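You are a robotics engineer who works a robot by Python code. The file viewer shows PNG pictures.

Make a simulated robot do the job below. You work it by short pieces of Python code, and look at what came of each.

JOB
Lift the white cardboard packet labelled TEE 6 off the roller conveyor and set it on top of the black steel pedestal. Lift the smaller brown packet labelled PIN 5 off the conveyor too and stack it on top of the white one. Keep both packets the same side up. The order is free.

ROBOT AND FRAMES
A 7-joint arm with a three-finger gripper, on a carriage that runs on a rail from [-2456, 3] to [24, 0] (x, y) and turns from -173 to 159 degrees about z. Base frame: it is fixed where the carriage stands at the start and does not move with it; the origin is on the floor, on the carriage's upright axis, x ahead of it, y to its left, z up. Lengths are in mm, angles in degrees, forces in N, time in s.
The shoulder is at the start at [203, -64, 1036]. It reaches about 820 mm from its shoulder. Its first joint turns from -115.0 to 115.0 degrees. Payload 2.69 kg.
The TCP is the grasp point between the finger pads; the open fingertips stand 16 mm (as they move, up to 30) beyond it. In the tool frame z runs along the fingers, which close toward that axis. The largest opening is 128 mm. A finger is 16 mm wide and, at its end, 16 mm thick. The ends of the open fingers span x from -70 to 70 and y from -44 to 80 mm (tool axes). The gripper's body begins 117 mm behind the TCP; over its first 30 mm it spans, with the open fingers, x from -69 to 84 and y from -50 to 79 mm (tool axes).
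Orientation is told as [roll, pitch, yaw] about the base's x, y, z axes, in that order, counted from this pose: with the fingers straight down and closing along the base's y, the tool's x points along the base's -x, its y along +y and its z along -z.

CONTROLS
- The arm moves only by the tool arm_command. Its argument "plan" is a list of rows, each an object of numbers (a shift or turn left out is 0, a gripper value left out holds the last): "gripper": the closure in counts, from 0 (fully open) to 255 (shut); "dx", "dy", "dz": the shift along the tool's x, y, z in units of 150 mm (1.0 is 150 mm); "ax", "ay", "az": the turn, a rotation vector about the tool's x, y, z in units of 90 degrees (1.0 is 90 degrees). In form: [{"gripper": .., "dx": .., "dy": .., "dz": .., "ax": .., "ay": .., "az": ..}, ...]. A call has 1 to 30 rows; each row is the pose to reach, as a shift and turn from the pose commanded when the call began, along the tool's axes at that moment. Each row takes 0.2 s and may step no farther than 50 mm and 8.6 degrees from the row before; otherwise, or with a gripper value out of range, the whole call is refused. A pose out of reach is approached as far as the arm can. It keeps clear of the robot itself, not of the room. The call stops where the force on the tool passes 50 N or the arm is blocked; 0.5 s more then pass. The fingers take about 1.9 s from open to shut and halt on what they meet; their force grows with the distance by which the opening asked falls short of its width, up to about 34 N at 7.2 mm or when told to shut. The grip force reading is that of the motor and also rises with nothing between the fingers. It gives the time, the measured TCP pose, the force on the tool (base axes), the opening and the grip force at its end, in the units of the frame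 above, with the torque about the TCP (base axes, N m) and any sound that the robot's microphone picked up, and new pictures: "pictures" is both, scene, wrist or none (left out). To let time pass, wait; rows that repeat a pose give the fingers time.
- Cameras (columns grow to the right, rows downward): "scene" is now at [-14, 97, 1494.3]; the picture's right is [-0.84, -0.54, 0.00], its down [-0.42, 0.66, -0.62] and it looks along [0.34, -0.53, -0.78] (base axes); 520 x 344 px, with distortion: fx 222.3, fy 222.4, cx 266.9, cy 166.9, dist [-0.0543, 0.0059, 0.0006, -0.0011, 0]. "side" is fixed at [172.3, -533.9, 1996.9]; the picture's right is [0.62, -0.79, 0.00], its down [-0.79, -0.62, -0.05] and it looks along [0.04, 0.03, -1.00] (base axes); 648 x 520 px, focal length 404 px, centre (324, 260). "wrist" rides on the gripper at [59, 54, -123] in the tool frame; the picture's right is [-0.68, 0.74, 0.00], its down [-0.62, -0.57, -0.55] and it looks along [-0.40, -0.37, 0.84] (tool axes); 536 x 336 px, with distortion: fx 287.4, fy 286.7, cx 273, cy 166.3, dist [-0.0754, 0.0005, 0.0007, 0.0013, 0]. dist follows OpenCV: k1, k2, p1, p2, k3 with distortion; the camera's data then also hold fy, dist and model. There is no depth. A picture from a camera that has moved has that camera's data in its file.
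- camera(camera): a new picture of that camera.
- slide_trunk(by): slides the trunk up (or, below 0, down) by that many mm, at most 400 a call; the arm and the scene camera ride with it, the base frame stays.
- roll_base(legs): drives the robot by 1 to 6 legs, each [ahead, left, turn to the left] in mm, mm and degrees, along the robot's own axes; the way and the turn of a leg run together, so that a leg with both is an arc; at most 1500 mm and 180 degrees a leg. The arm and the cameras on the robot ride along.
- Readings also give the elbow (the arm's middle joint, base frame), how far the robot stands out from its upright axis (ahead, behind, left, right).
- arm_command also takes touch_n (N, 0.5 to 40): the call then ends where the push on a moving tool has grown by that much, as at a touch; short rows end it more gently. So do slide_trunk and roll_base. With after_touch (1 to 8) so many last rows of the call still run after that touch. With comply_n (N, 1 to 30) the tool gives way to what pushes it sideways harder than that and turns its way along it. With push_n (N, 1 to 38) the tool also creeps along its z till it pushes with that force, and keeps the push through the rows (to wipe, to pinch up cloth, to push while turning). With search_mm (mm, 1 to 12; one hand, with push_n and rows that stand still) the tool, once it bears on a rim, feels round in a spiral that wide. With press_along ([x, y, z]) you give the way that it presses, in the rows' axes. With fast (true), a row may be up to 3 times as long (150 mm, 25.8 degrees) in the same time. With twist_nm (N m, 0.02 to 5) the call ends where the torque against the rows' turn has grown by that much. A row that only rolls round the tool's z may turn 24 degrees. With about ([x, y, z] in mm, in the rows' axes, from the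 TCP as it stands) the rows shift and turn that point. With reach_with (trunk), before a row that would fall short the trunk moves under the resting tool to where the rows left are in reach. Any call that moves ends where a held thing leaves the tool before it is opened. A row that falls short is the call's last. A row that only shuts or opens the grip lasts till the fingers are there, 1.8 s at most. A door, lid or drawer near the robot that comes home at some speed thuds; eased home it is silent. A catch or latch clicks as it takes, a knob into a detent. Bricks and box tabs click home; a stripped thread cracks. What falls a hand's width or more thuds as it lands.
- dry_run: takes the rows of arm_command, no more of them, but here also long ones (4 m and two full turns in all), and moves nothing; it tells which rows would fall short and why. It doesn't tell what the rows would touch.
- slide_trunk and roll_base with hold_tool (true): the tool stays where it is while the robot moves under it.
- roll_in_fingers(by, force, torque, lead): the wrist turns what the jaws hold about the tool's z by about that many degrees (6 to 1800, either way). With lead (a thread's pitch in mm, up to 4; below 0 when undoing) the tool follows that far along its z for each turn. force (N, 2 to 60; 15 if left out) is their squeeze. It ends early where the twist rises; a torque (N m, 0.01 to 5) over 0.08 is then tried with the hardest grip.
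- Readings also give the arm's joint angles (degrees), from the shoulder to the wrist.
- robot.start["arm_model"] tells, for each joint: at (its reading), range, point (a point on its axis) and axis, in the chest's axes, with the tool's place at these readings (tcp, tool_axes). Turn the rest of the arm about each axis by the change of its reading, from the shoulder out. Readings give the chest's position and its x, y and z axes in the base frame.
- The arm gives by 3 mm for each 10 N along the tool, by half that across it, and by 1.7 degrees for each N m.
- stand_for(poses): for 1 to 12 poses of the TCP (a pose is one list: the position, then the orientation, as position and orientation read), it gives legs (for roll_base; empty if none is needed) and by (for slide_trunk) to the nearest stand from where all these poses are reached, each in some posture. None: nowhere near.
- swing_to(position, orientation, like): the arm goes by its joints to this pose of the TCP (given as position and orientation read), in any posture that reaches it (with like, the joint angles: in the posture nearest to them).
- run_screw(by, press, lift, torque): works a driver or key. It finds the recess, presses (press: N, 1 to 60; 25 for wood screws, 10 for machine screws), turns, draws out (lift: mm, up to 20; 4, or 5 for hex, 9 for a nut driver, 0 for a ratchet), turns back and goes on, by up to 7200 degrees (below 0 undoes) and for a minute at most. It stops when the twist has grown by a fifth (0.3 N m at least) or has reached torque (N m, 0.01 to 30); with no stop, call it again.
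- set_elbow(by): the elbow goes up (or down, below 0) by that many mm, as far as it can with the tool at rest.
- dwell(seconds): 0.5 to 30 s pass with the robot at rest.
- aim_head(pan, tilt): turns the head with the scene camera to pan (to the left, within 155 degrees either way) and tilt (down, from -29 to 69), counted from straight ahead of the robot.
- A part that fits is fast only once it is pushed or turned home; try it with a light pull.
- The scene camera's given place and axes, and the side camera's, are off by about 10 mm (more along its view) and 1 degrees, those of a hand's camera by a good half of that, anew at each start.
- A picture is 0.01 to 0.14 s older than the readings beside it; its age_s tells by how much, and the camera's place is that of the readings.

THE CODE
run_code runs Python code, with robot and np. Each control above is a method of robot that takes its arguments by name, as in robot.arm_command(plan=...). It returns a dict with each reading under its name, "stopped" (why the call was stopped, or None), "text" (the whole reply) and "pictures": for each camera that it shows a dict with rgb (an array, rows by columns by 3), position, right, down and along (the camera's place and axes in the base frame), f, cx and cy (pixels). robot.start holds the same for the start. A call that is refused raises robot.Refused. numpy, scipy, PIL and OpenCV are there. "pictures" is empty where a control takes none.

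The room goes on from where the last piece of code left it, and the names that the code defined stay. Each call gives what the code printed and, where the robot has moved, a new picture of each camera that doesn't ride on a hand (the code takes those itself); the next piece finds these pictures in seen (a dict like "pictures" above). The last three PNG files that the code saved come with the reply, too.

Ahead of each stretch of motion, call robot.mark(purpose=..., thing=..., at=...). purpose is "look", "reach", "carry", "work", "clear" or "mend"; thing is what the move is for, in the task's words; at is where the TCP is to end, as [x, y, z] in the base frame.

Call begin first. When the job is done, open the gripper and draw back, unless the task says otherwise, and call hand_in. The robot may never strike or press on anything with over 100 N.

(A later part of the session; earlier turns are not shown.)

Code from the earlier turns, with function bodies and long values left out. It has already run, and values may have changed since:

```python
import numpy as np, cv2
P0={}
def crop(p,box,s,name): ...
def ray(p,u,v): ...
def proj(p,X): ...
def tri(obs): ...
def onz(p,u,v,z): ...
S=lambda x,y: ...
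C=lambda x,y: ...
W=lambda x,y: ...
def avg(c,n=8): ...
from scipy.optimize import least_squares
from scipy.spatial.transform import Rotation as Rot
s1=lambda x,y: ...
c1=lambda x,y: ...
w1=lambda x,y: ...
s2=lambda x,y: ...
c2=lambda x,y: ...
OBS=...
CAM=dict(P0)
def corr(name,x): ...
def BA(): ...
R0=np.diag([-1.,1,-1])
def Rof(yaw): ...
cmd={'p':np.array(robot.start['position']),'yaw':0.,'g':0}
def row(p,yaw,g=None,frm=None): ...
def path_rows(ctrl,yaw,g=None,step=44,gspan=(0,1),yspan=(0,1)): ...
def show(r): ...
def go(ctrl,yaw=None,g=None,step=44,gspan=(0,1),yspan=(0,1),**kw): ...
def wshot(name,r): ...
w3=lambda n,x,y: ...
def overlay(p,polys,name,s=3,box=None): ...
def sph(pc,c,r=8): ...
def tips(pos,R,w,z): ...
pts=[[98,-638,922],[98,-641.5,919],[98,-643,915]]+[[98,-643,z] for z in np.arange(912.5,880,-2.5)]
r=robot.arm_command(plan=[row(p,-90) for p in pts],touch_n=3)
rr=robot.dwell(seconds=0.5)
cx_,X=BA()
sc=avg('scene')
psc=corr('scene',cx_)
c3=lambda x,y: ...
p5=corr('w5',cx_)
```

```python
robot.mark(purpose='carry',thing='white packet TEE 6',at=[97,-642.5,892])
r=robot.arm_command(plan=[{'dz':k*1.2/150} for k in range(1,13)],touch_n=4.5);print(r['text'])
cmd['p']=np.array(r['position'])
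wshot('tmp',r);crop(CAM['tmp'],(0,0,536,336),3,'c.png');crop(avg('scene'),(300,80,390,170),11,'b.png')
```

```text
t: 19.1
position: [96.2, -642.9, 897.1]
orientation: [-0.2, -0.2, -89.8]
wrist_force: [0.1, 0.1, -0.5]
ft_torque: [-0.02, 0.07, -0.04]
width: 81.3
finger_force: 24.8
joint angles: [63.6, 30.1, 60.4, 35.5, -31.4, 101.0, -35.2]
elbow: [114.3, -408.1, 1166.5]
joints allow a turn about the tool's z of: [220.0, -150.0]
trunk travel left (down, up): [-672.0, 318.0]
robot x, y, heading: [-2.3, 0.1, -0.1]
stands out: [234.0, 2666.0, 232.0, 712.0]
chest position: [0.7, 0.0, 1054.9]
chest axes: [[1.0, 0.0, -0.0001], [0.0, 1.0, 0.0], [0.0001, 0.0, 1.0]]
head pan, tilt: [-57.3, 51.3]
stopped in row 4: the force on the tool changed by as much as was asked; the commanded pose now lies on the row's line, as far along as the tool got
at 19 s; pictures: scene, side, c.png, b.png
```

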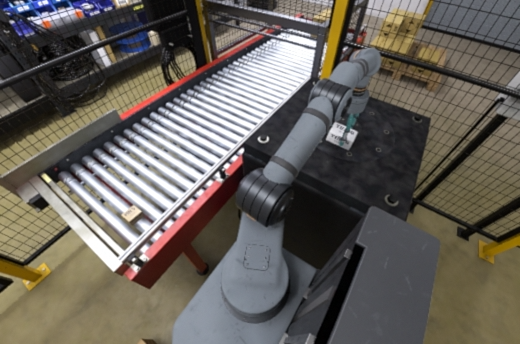

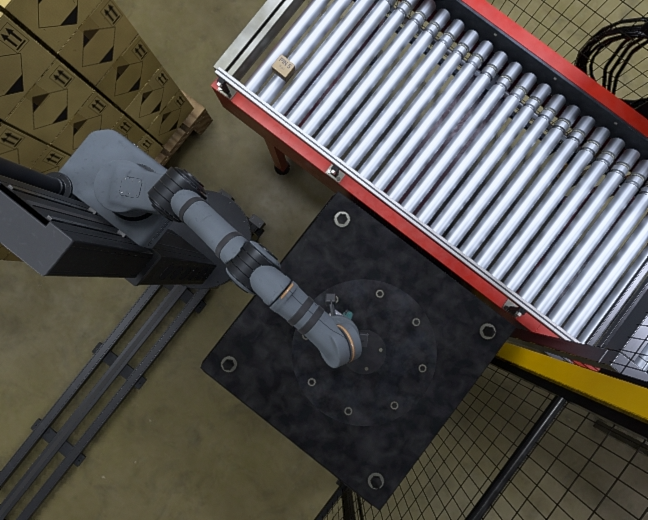

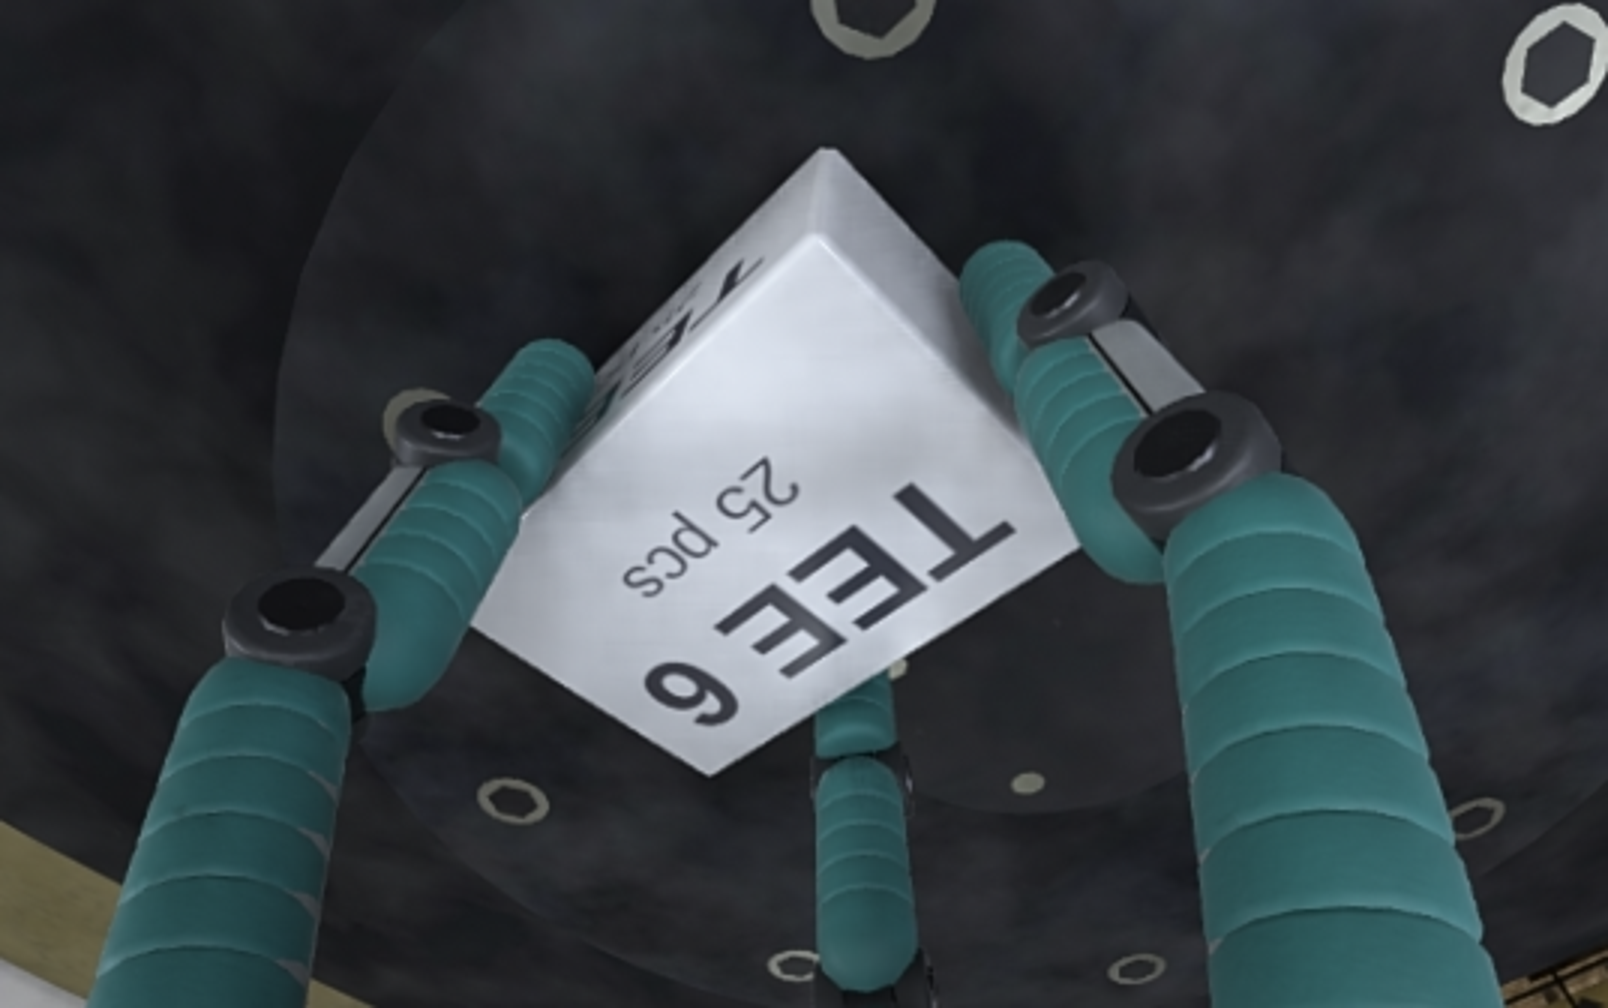

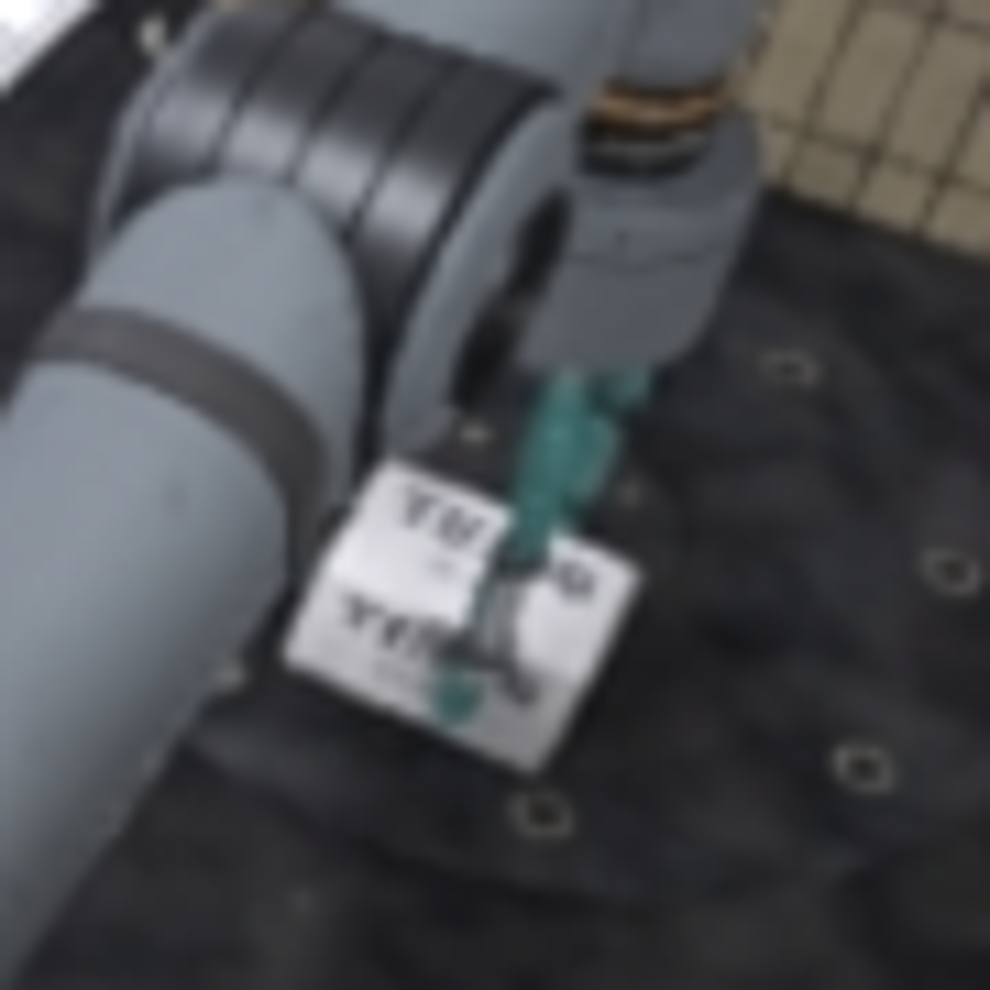

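```python
robot.mark(purpose='clear',thing='white packet TEE 6',at=[97,-643,970])
rows=[{'gripper':52}]+[{'dz':-d/150} for d in (12,38,63,74)]
r=robot.arm_command(plan=rows);print(r['text'])
cmd.update(p=np.array(r['position']),g=52)
wshot('w6',r);crop(CAM['w6'],(0,0,536,336),3,'c.png');crop(avg('scene'),(300,80,390,170),11,'b.png');sd=avg('side');crop(sd,(255,40,315,100),16,'a.png')
```

```text
t: 21.3
position: [97.1, -643.8, 971.1]
orientation: [-0.3, 0.0, -89.6]
wrist_force: [-0.3, 0.7, -0.1]
ft_torque: [-0.01, 0.0, -0.02]
width: 101.2
finger_force: 0.1
joint angles: [85.4, 1.6, 59.1, 19.9, -44.6, 125.7, -41.6]
elbow: [89.0, -421.2, 1172.7]
joints allow a turn about the tool's z of: [220.0, -130.0]
trunk travel left (down, up): [-672.0, 318.0]
robot x, y, heading: [-2.3, 0.1, -0.1]
stands out: [234.0, 2666.0, 233.0, 713.0]
chest position: [0.9, 0.2, 1055.0]
chest axes: [[1.0, 0.0, -0.0004], [0.0, 1.0, -0.0002], [0.0004, 0.0002, 1.0]]
head pan, tilt: [-57.3, 51.3]
at 22 s; pictures: scene, side, c.png, b.png, a.png
```

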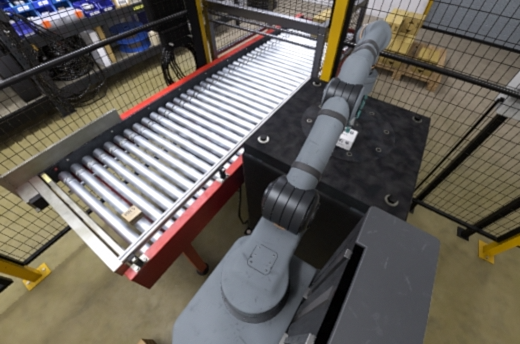

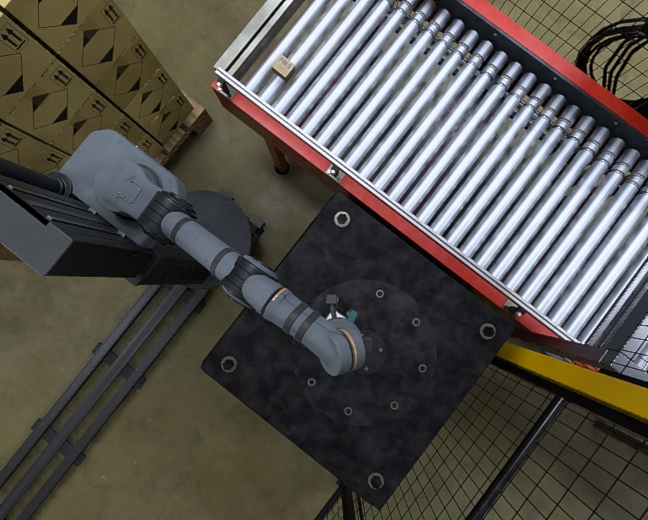

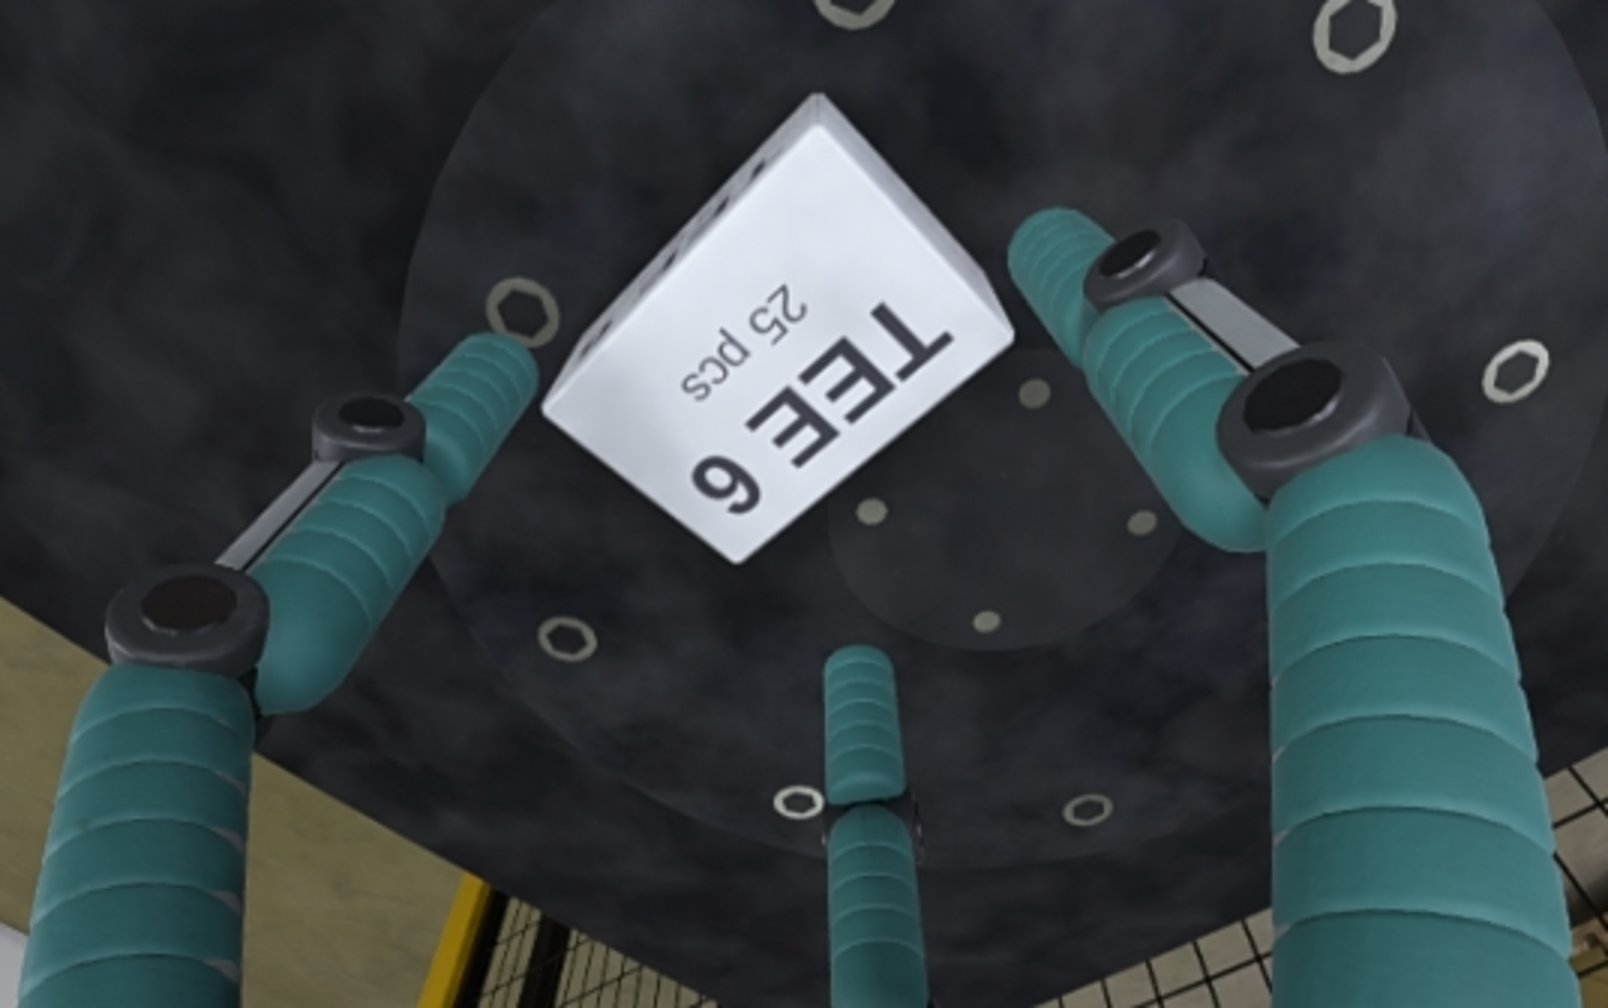

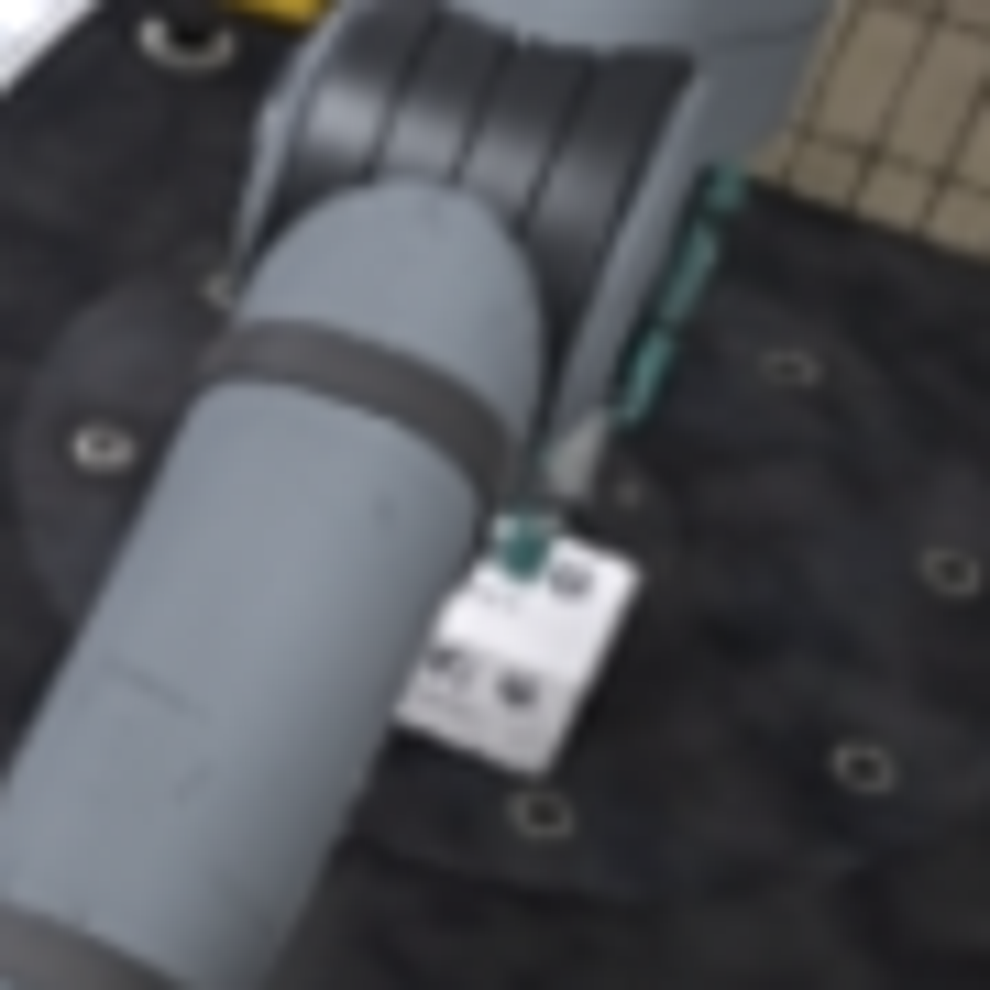

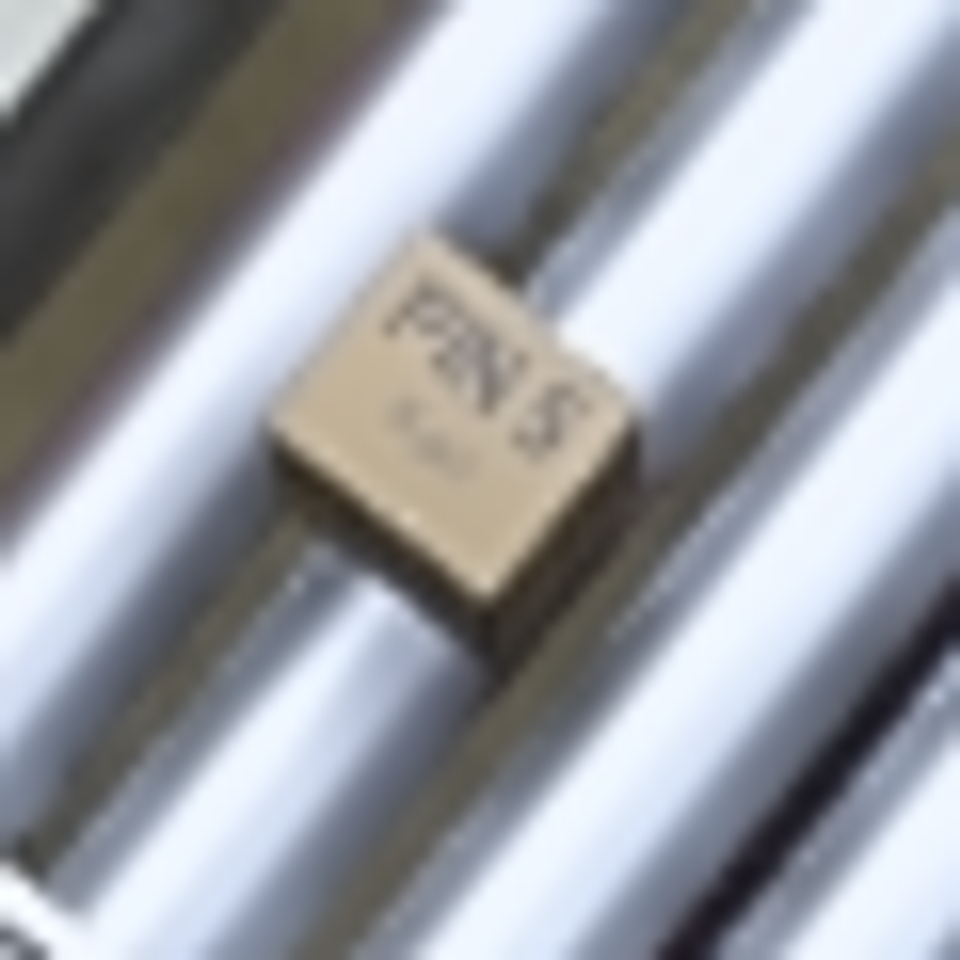

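```python
for n,xy in {'d1':(1354,32),'d2':(1516,371),'d6':(567,639),'d7':(522,313),'d4':(1087,809),'d5':(798,803),'e0':(1034,393),'e1':(1142,523),'e2':(986,622),'e3':(871,512)}.items(): OBS[n].append(w3('w6',*xy))
cx_,X=BA()
for n in X:
    if n[0] in 'wb' or n[1]=='0':print(n,X[n].round(1))
p6=corr('w6',cx_)
for z in (892,896,900):
    Q=np.array([onz(p6,*w3('',*xy)[1:],z) for xy in [(737,566),(540,409),(817,120),(1017,336)]]);print(z,Q.tolist(),Q.mean(0))
sc=avg('scene')
a=np.hstack([P0['side']['rgb'][40:100,255:315],sd['rgb'][40:100,255:315]]);b=np.hstack([P0['scene']['rgb'][185:245,100:160],sc['rgb'][185:245,100:160]])
crop(np.vstack([a,b]),(0,0,120,120),10,'a.png')
```

```text
cost 91.03876214720957 [[-6.330e+00 -9.040e+00  8.380e+00 -1.000e-02 -4.900e-01 -1.070e+00]
 [-2.400e+00 -1.431e+01 -6.410e+00 -8.100e-01  5.300e-01  2.000e-02]
 [-3.280e+00 -4.600e-01  4.200e-01 -3.500e-01  3.300e-01  5.600e-01]]
wUR [ 740.4 -159.1  652. ]
wLR [ 671.7 -158.3  652.7]
wLL [674.1 -59.6 653.4]
wUL [746.2 -61.  651.5]
bUL [722.3  52.7 633.6]
bUR [718.   -8.2 631.5]
bLR [662.1  -9.3 632.8]
bLL [668.2  52.9 633.3]
p0 [ 348.9 -474.7  851.9]
d0 [ 154.  -597.   850.2]
e0 [ 118.4 -719.6  850.7]
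892 [[26.6, -684.2, 892.0], [25.6, -612.4, 892.0], [127.9, -610.1, 892.0], [129.9, -681.4, 892.0]] [  77.5   -647.025  892.   ]
896 [[29.0, -682.3, 896.0], [28.1, -611.9, 896.0], [128.3, -609.7, 896.0], [130.3, -679.5, 896.0]] [  78.925 -645.85   896.   ]
900 [[31.4, -680.4, 900.0], [30.6, -611.4, 900.0], [128.8, -609.2, 900.0], [130.7, -677.7, 900.0]] [  80.375 -644.675  900.   ]
at 22 s; pictures: a.png
```

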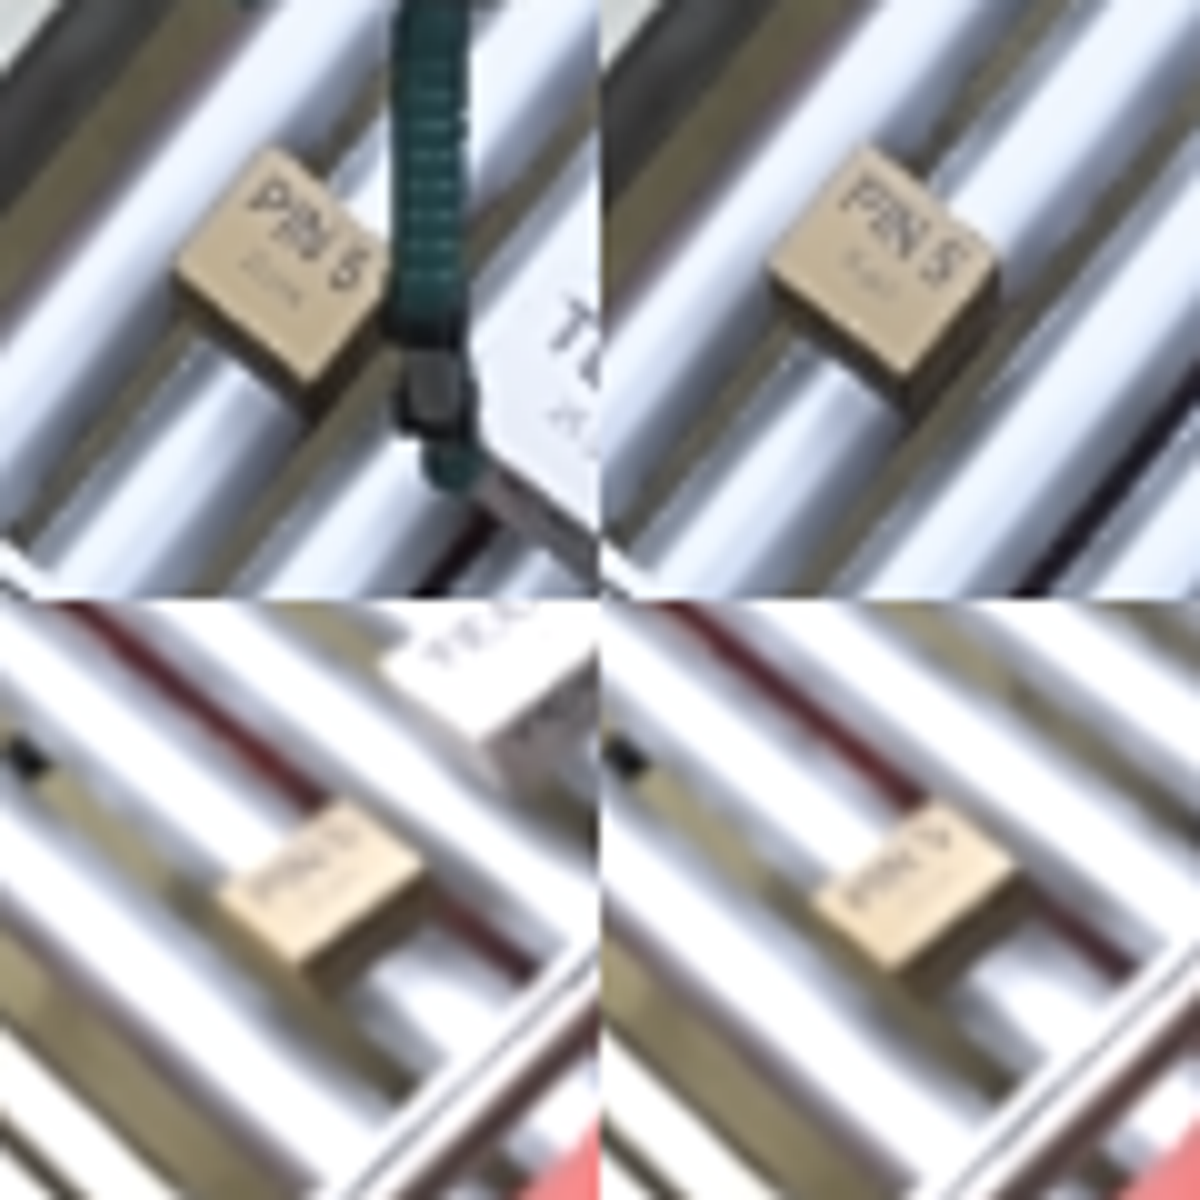

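```python
OBS['bUR']=[o for o in OBS['bUR'] if o[0] not in('w2','w3')]
cx_,X=BA()
for n in X:
    if n[0] in 'wb' or n[1]=='0':print(n,X[n].round(1))
ctrl=[[400,-570,1000],[680,-100,970],[690,26,860],[690,26,715]]
rows,P=path_rows(ctrl,-4,None,46,yspan=(0,.9));print(len(rows),robot.dry_run(plan=rows)['text'])
robot.mark(purpose='reach',thing='brown packet PIN 5',at=[690,26,640])
r=go(ctrl,yaw=-4,step=46,yspan=(0,.9))
wshot('w7',r);crop(CAM['w7'],(0,0,536,336),3,'c.png')
sc=avg('scene');sd=avg('side')
crop(np.hstack([sd['rgb'][40:100,255:315],sc['rgb'][185:245,100:160]]),(0,0,120,60),12,'a.png')
```

```text
cost 74.71430676765594 [[ -5.49 -11.49   7.31   0.16  -0.41  -1.14]
 [  0.03 -15.54  -5.9   -0.74   0.51  -0.2 ]
 [ -2.09  -1.5   -0.5   -0.42   0.33   0.6 ]]
wUR [ 738.7 -159.4  653.5]
wLR [ 670.2 -158.5  654.8]
wLL [672.6 -60.3 655.6]
wUL [744.3 -61.7 653.9]
bUL [717.2  49.  645.3]
bUR [712.9 -12.1 644.6]
bLR [657.9 -12.  644.5]
bLL [663.2  49.7 645.1]
p0 [ 347.8 -474.3  853.5]
d0 [ 153.1 -595.8  851.4]
e0 [ 117.6 -718.2  852. ]
27 every row is in reach
t: 28.2
position: [688.2, 26.1, 715.2]
orientation: [0.0, -0.1, -4.1]
wrist_force: [-0.5, -0.5, -0.4]
ft_torque: [0.01, -0.01, 0.01]
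width: 101.2
finger_force: 0.1
joint angles: [12.5, -19.6, 69.6, 61.7, -15.2, 57.0, -4.0]
elbow: [491.0, 1.7, 1123.7]
joints allow a turn about the tool's z of: [180.0, -170.0]
trunk travel left (down, up): [-672.0, 318.0]
robot x, y, heading: [-2.3, 0.1, -0.1]
stands out: [760.0, 2666.0, 232.0, 218.0]
chest position: [0.5, 0.0, 1055.3]
chest axes: [[1.0, 0.0, 0.0001], [0.0, 1.0, 0.0], [-0.0001, 0.0, 1.0]]
head pan, tilt: [-57.3, 51.3]
at 28 s; pictures: scene, side, c.png, a.png
```

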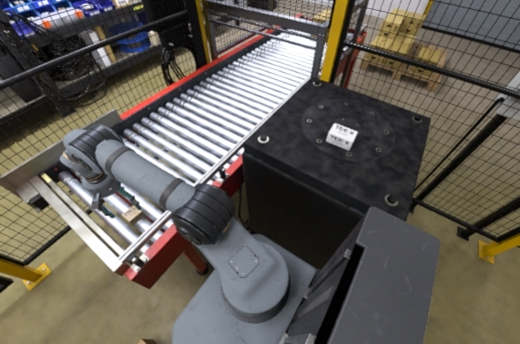

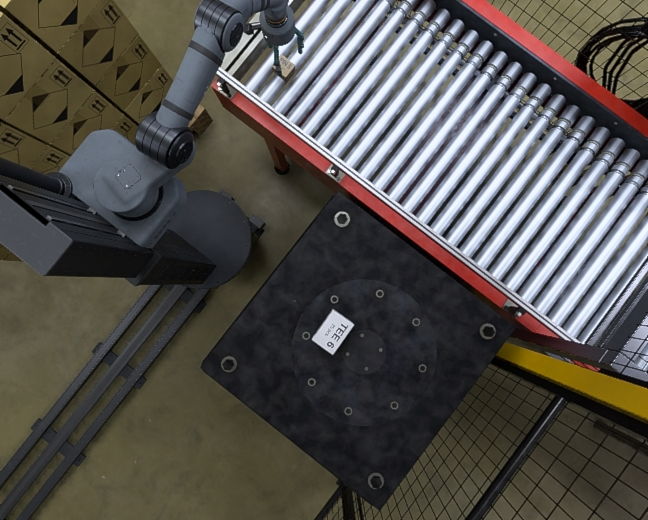

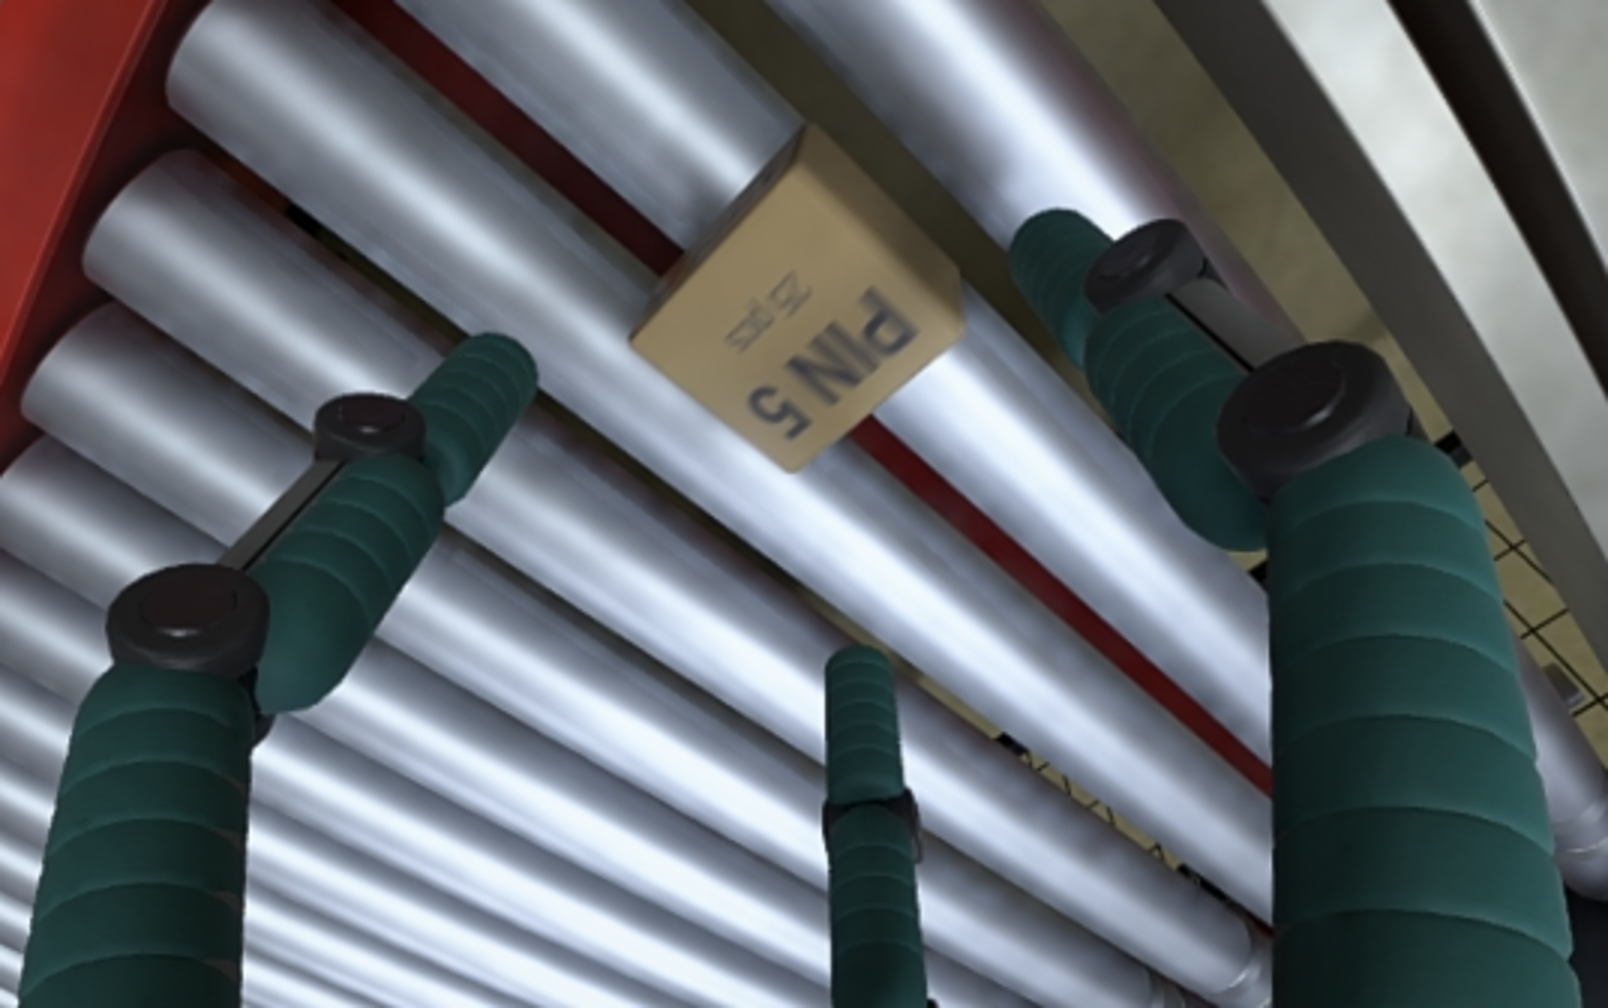

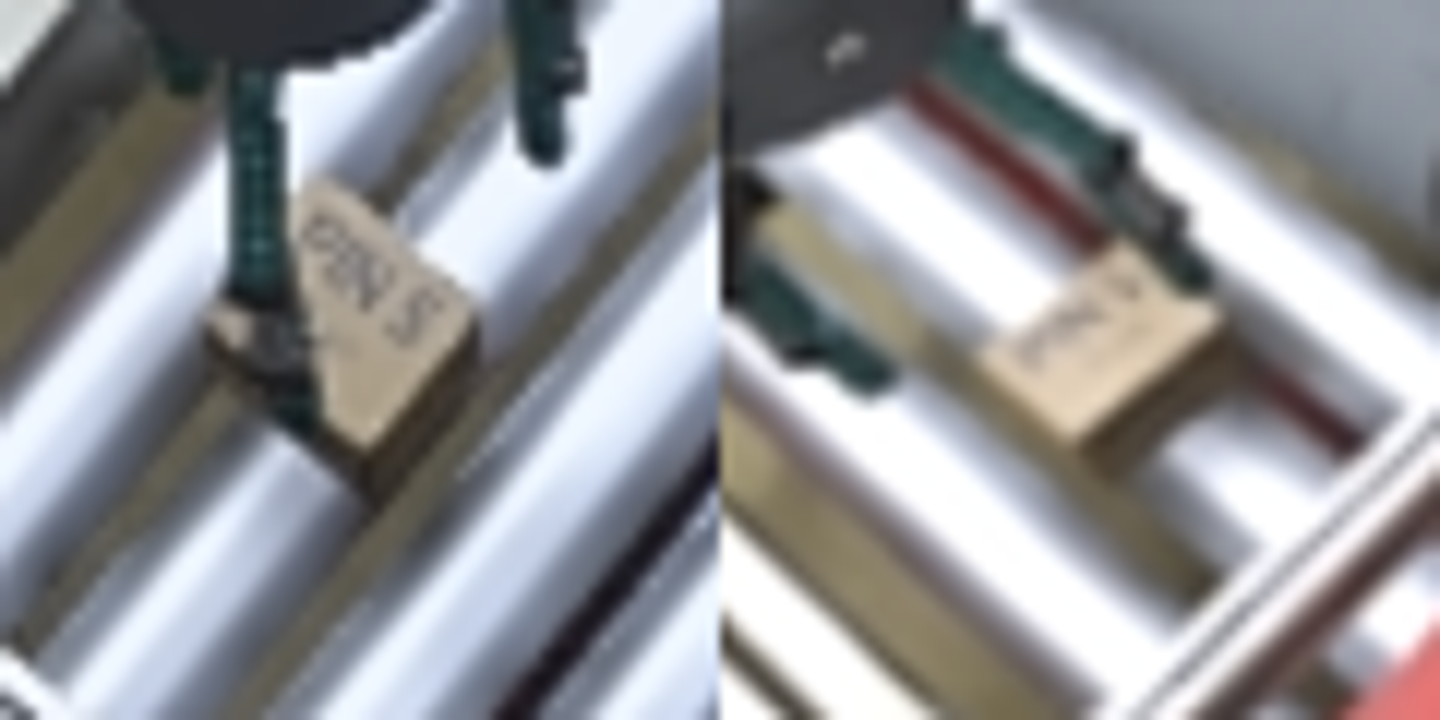

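```python
import time
ims=[];T=[]
for i in range(12):
    ims.append(robot.camera(camera='wrist')['pictures']['wrist']);T.append(time.time())
print(np.round(np.array(T)-T[0],2))
tpl=cv2.cvtColor(ims[0]['rgb'],cv2.COLOR_RGB2GRAY)[105:140,252:290]
for p in ims:
    g=cv2.cvtColor(p['rgb'],cv2.COLOR_RGB2GRAY)[85:160,232:310]
    m=cv2.matchTemplate(cv2.resize(g,None,fx=4,fy=4),cv2.resize(tpl,None,fx=4,fy=4),cv2.TM_CCOEFF_NORMED);_,v,_,l=cv2.minMaxLoc(m);print(l[0]/4-20,l[1]/4-20,round(v,2),p['age_s'])
t=[p['rgb'][30:170,195:335] for p in ims]
crop(np.vstack([np.hstack(t[i:i+4]) for i in (0,4,8)]),(0,0,560,420),3,'a.png')
```

```text
[0.   0.21 0.42 0.63 0.83 1.04 1.27 1.49 1.7  1.93 2.16 2.41]
0.0 0.0 1.0 0.083
0.0 0.0 1.0 0.083
0.0 0.0 1.0 0.083
0.0 0.0 1.0 0.083
0.0 0.0 1.0 0.083
0.0 0.0 1.0 0.083
0.0 0.0 1.0 0.083
0.0 0.0 1.0 0.083
0.0 0.0 1.0 0.083
0.0 0.0 1.0 0.083
0.0 0.0 1.0 0.083
0.0 0.0 1.0 0.083
at 28 s; pictures: a.png
```

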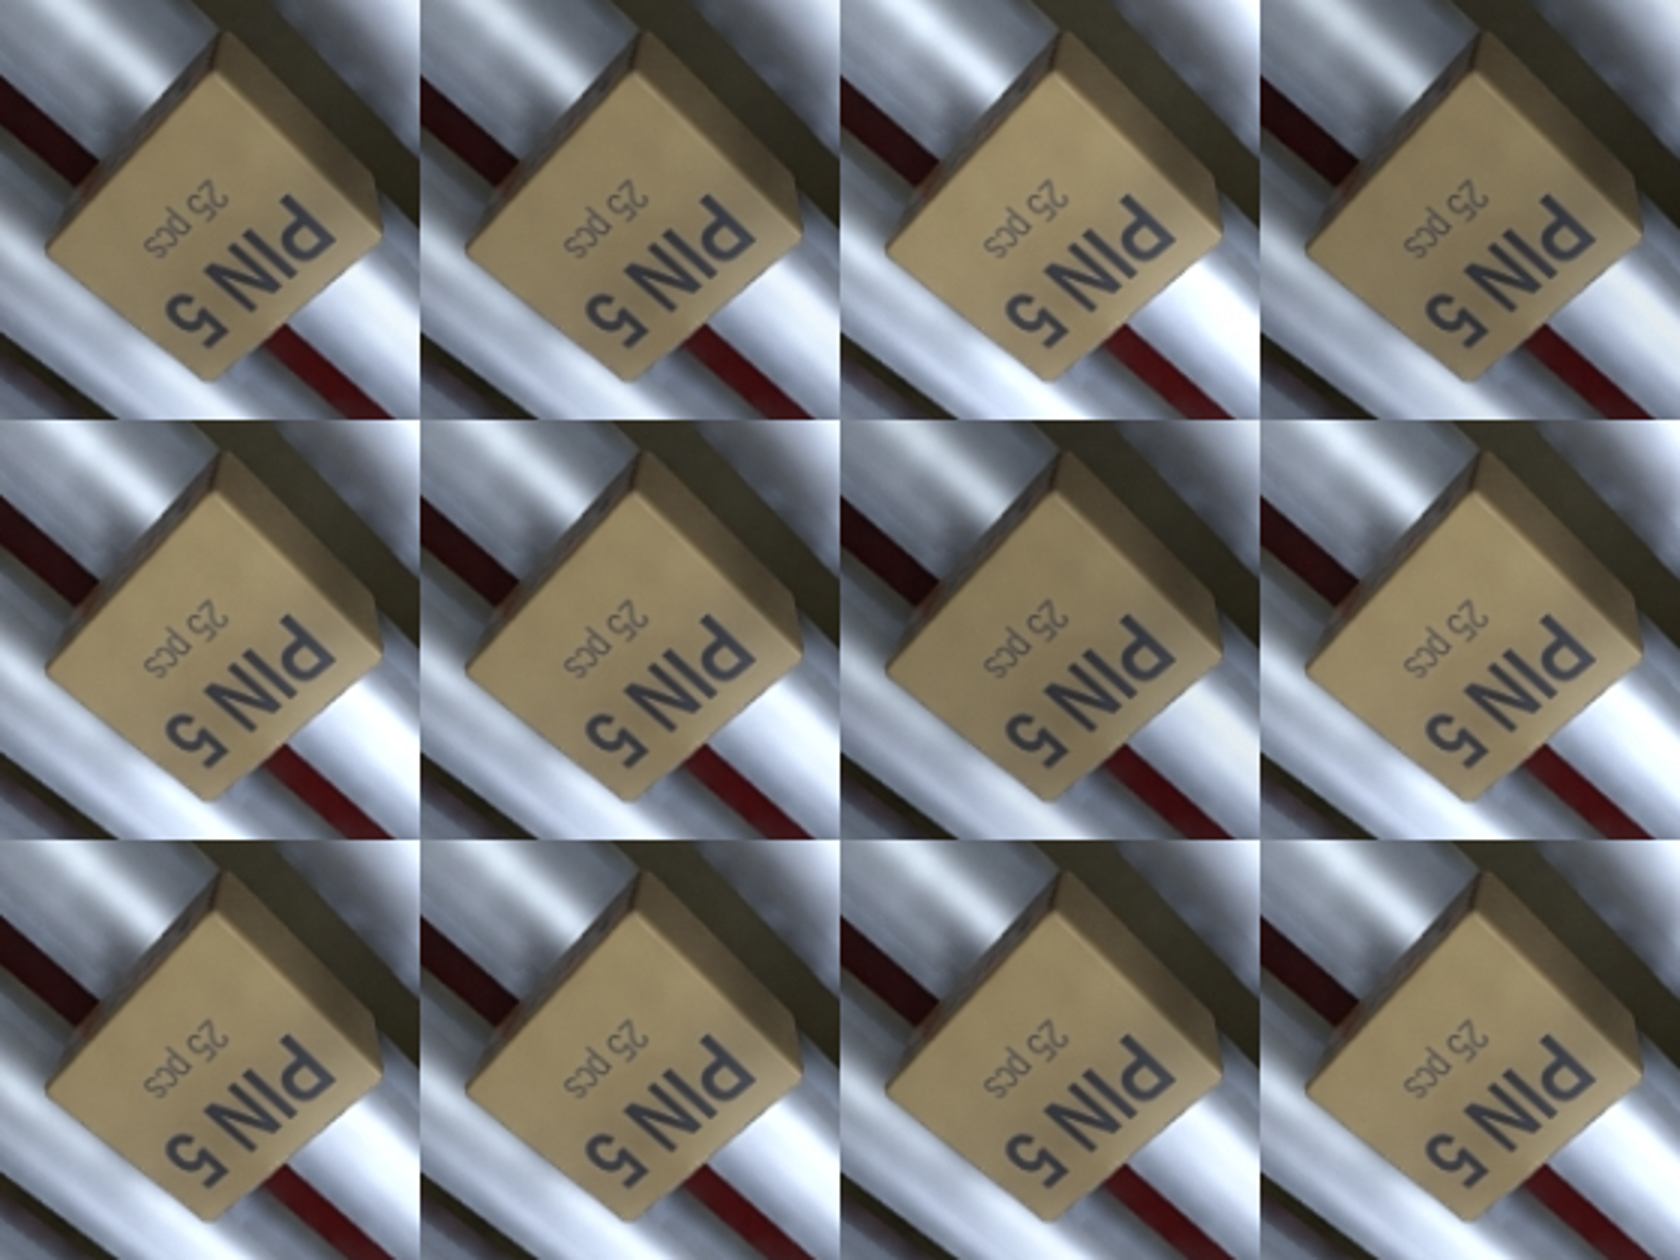

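```python
wshot('w7',r);sc=avg('scene');sd=avg('side')
TIP={128.1:[(1142,219),(872,747),(402,376)],118.2:[(1109,232),(867,721),(437,376)],101.2:[(1056,256),(858,679),(494,377)],81.3:[(1006,286),None,(552,381)]}
shots=['wrist','w2','w3','w4','w5','w6']
def pert(p,e):
    p=dict(p);R=Rot.from_rotvec(np.radians(e[3:])).as_matrix();p['position']=p['position']+e[:3]
    for k in('right','down','along'):p[k]=R@p[k]
    return p
def BA2():
    names=list(OBS);ns=len(shots);o0=18+4+6*ns
    X0=np.concatenate([np.zeros(18),[9,12,16,19],np.zeros(6*ns)]+[X[n] for n in names])
    def res(x):
        cams={c:corr(c,x) for c in['side','scene']+shots};r=[]
        for (w,uv),z in zip(TIP.items(),x[18:22]):
            for t,q in zip(tips(robot.start['position'],R0,w,z+8),uv):
                if q:r+=list((proj(cams['wrist'],t)[0]-w3('',*q)[1:])/.8)
        r.append((x[18]-9)/2)
        E=x[22:o0].reshape(-1,6)
        for c,e in zip(shots,E):cams[c]=pert(cams[c],e);r+=list(e/np.array([.8]*3+[.12]*3))
        Y=dict(zip(names,x[o0:].reshape(-1,3)))
        for n in names:
            for c,u,v in OBS[n]: r+=list((proj(cams[c],Y[n])[0]-[u,v])/(0.6 if n[0] in 'wb' else .3))
        r+=list(x[:18]/np.array([8]*3+[.7]*3+[8]*3+[.7]*3+[5]*3+[.45]*3))
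        for g in 'wbpde':
            z=np.array([Y[n][2] for n in names if n[0]==g]);r+=list((z-z.mean())/(2. if g in 'wb' else .3))
        return np.array(r)
    o=least_squares(res,X0);print(o.cost,o.x[:18].round(2).reshape(3,6),o.x[18:22].round(1),o.x[22:o0].round(2).reshape(-1,6),o.fun[:22].round(1))
    return o.x[:18],dict(zip(names,o.x[o0:].reshape(-1,3)))
np.set_printoptions(suppress=True)
cx_,X=BA2()
for n in X:
    if n[0] in 'wb' or n[1]=='0':print(n,X[n].round(1))
crop(CAM['w7'],(195,30,335,170),8,'c.png')
crop(np.hstack([sd['rgb'][40:100,255:315],sc['rgb'][185:245,100:160]]),(0,0,120,60),12,'a.png')
```

```text
29.535714462565963 [[ -1.67  -9.98   8.59   0.12  -0.5   -0.37]
 [ -1.64 -17.5   -4.27  -0.74   0.51   0.5 ]
 [ -0.94   4.05  -1.28  -0.41   0.12  -0.26]] [ 9.5 12.9 18.1 22.3] [[ 0.02 -0.35 -0.23 -0.08 -0.    0.  ]
 [-0.2   0.14 -0.53  0.04  0.03 -0.01]
 [ 0.09  0.43  0.48 -0.01 -0.03 -0.01]
 [-0.64  0.04 -0.48 -0.01 -0.   -0.1 ]
 [ 0.18 -0.77  0.14  0.   -0.08 -0.08]
 [ 0.58  0.79  0.57 -0.04 -0.02  0.09]] [-0.1 -0.7  0.3 -0.6 -0.7  0.8 -0.1  0.1  0.4 -0.5 -0.4  0.5  0.5  0.4
  0.8 -0.7 -0.3  0.1 -0.6  0.3  0.5  0.4]
wUR [ 739.4 -151.3  656. ]
wLR [ 671.3 -151.3  656.9]
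wLL [672.2 -53.7 658.8]
wUL [743.4 -54.3 656.2]
bUL [714.8  56.1 648.2]
bUR [711.6  -4.8 647. ]
bLR [656.6  -5.5 646.8]
bLL [660.8  56.1 647.9]
p0 [ 353.3 -471.5  854.5]
d0 [ 158.3 -595.2  853.3]
e0 [ 125.9 -718.   853.5]
at 28 s; pictures: c.png, a.png
```

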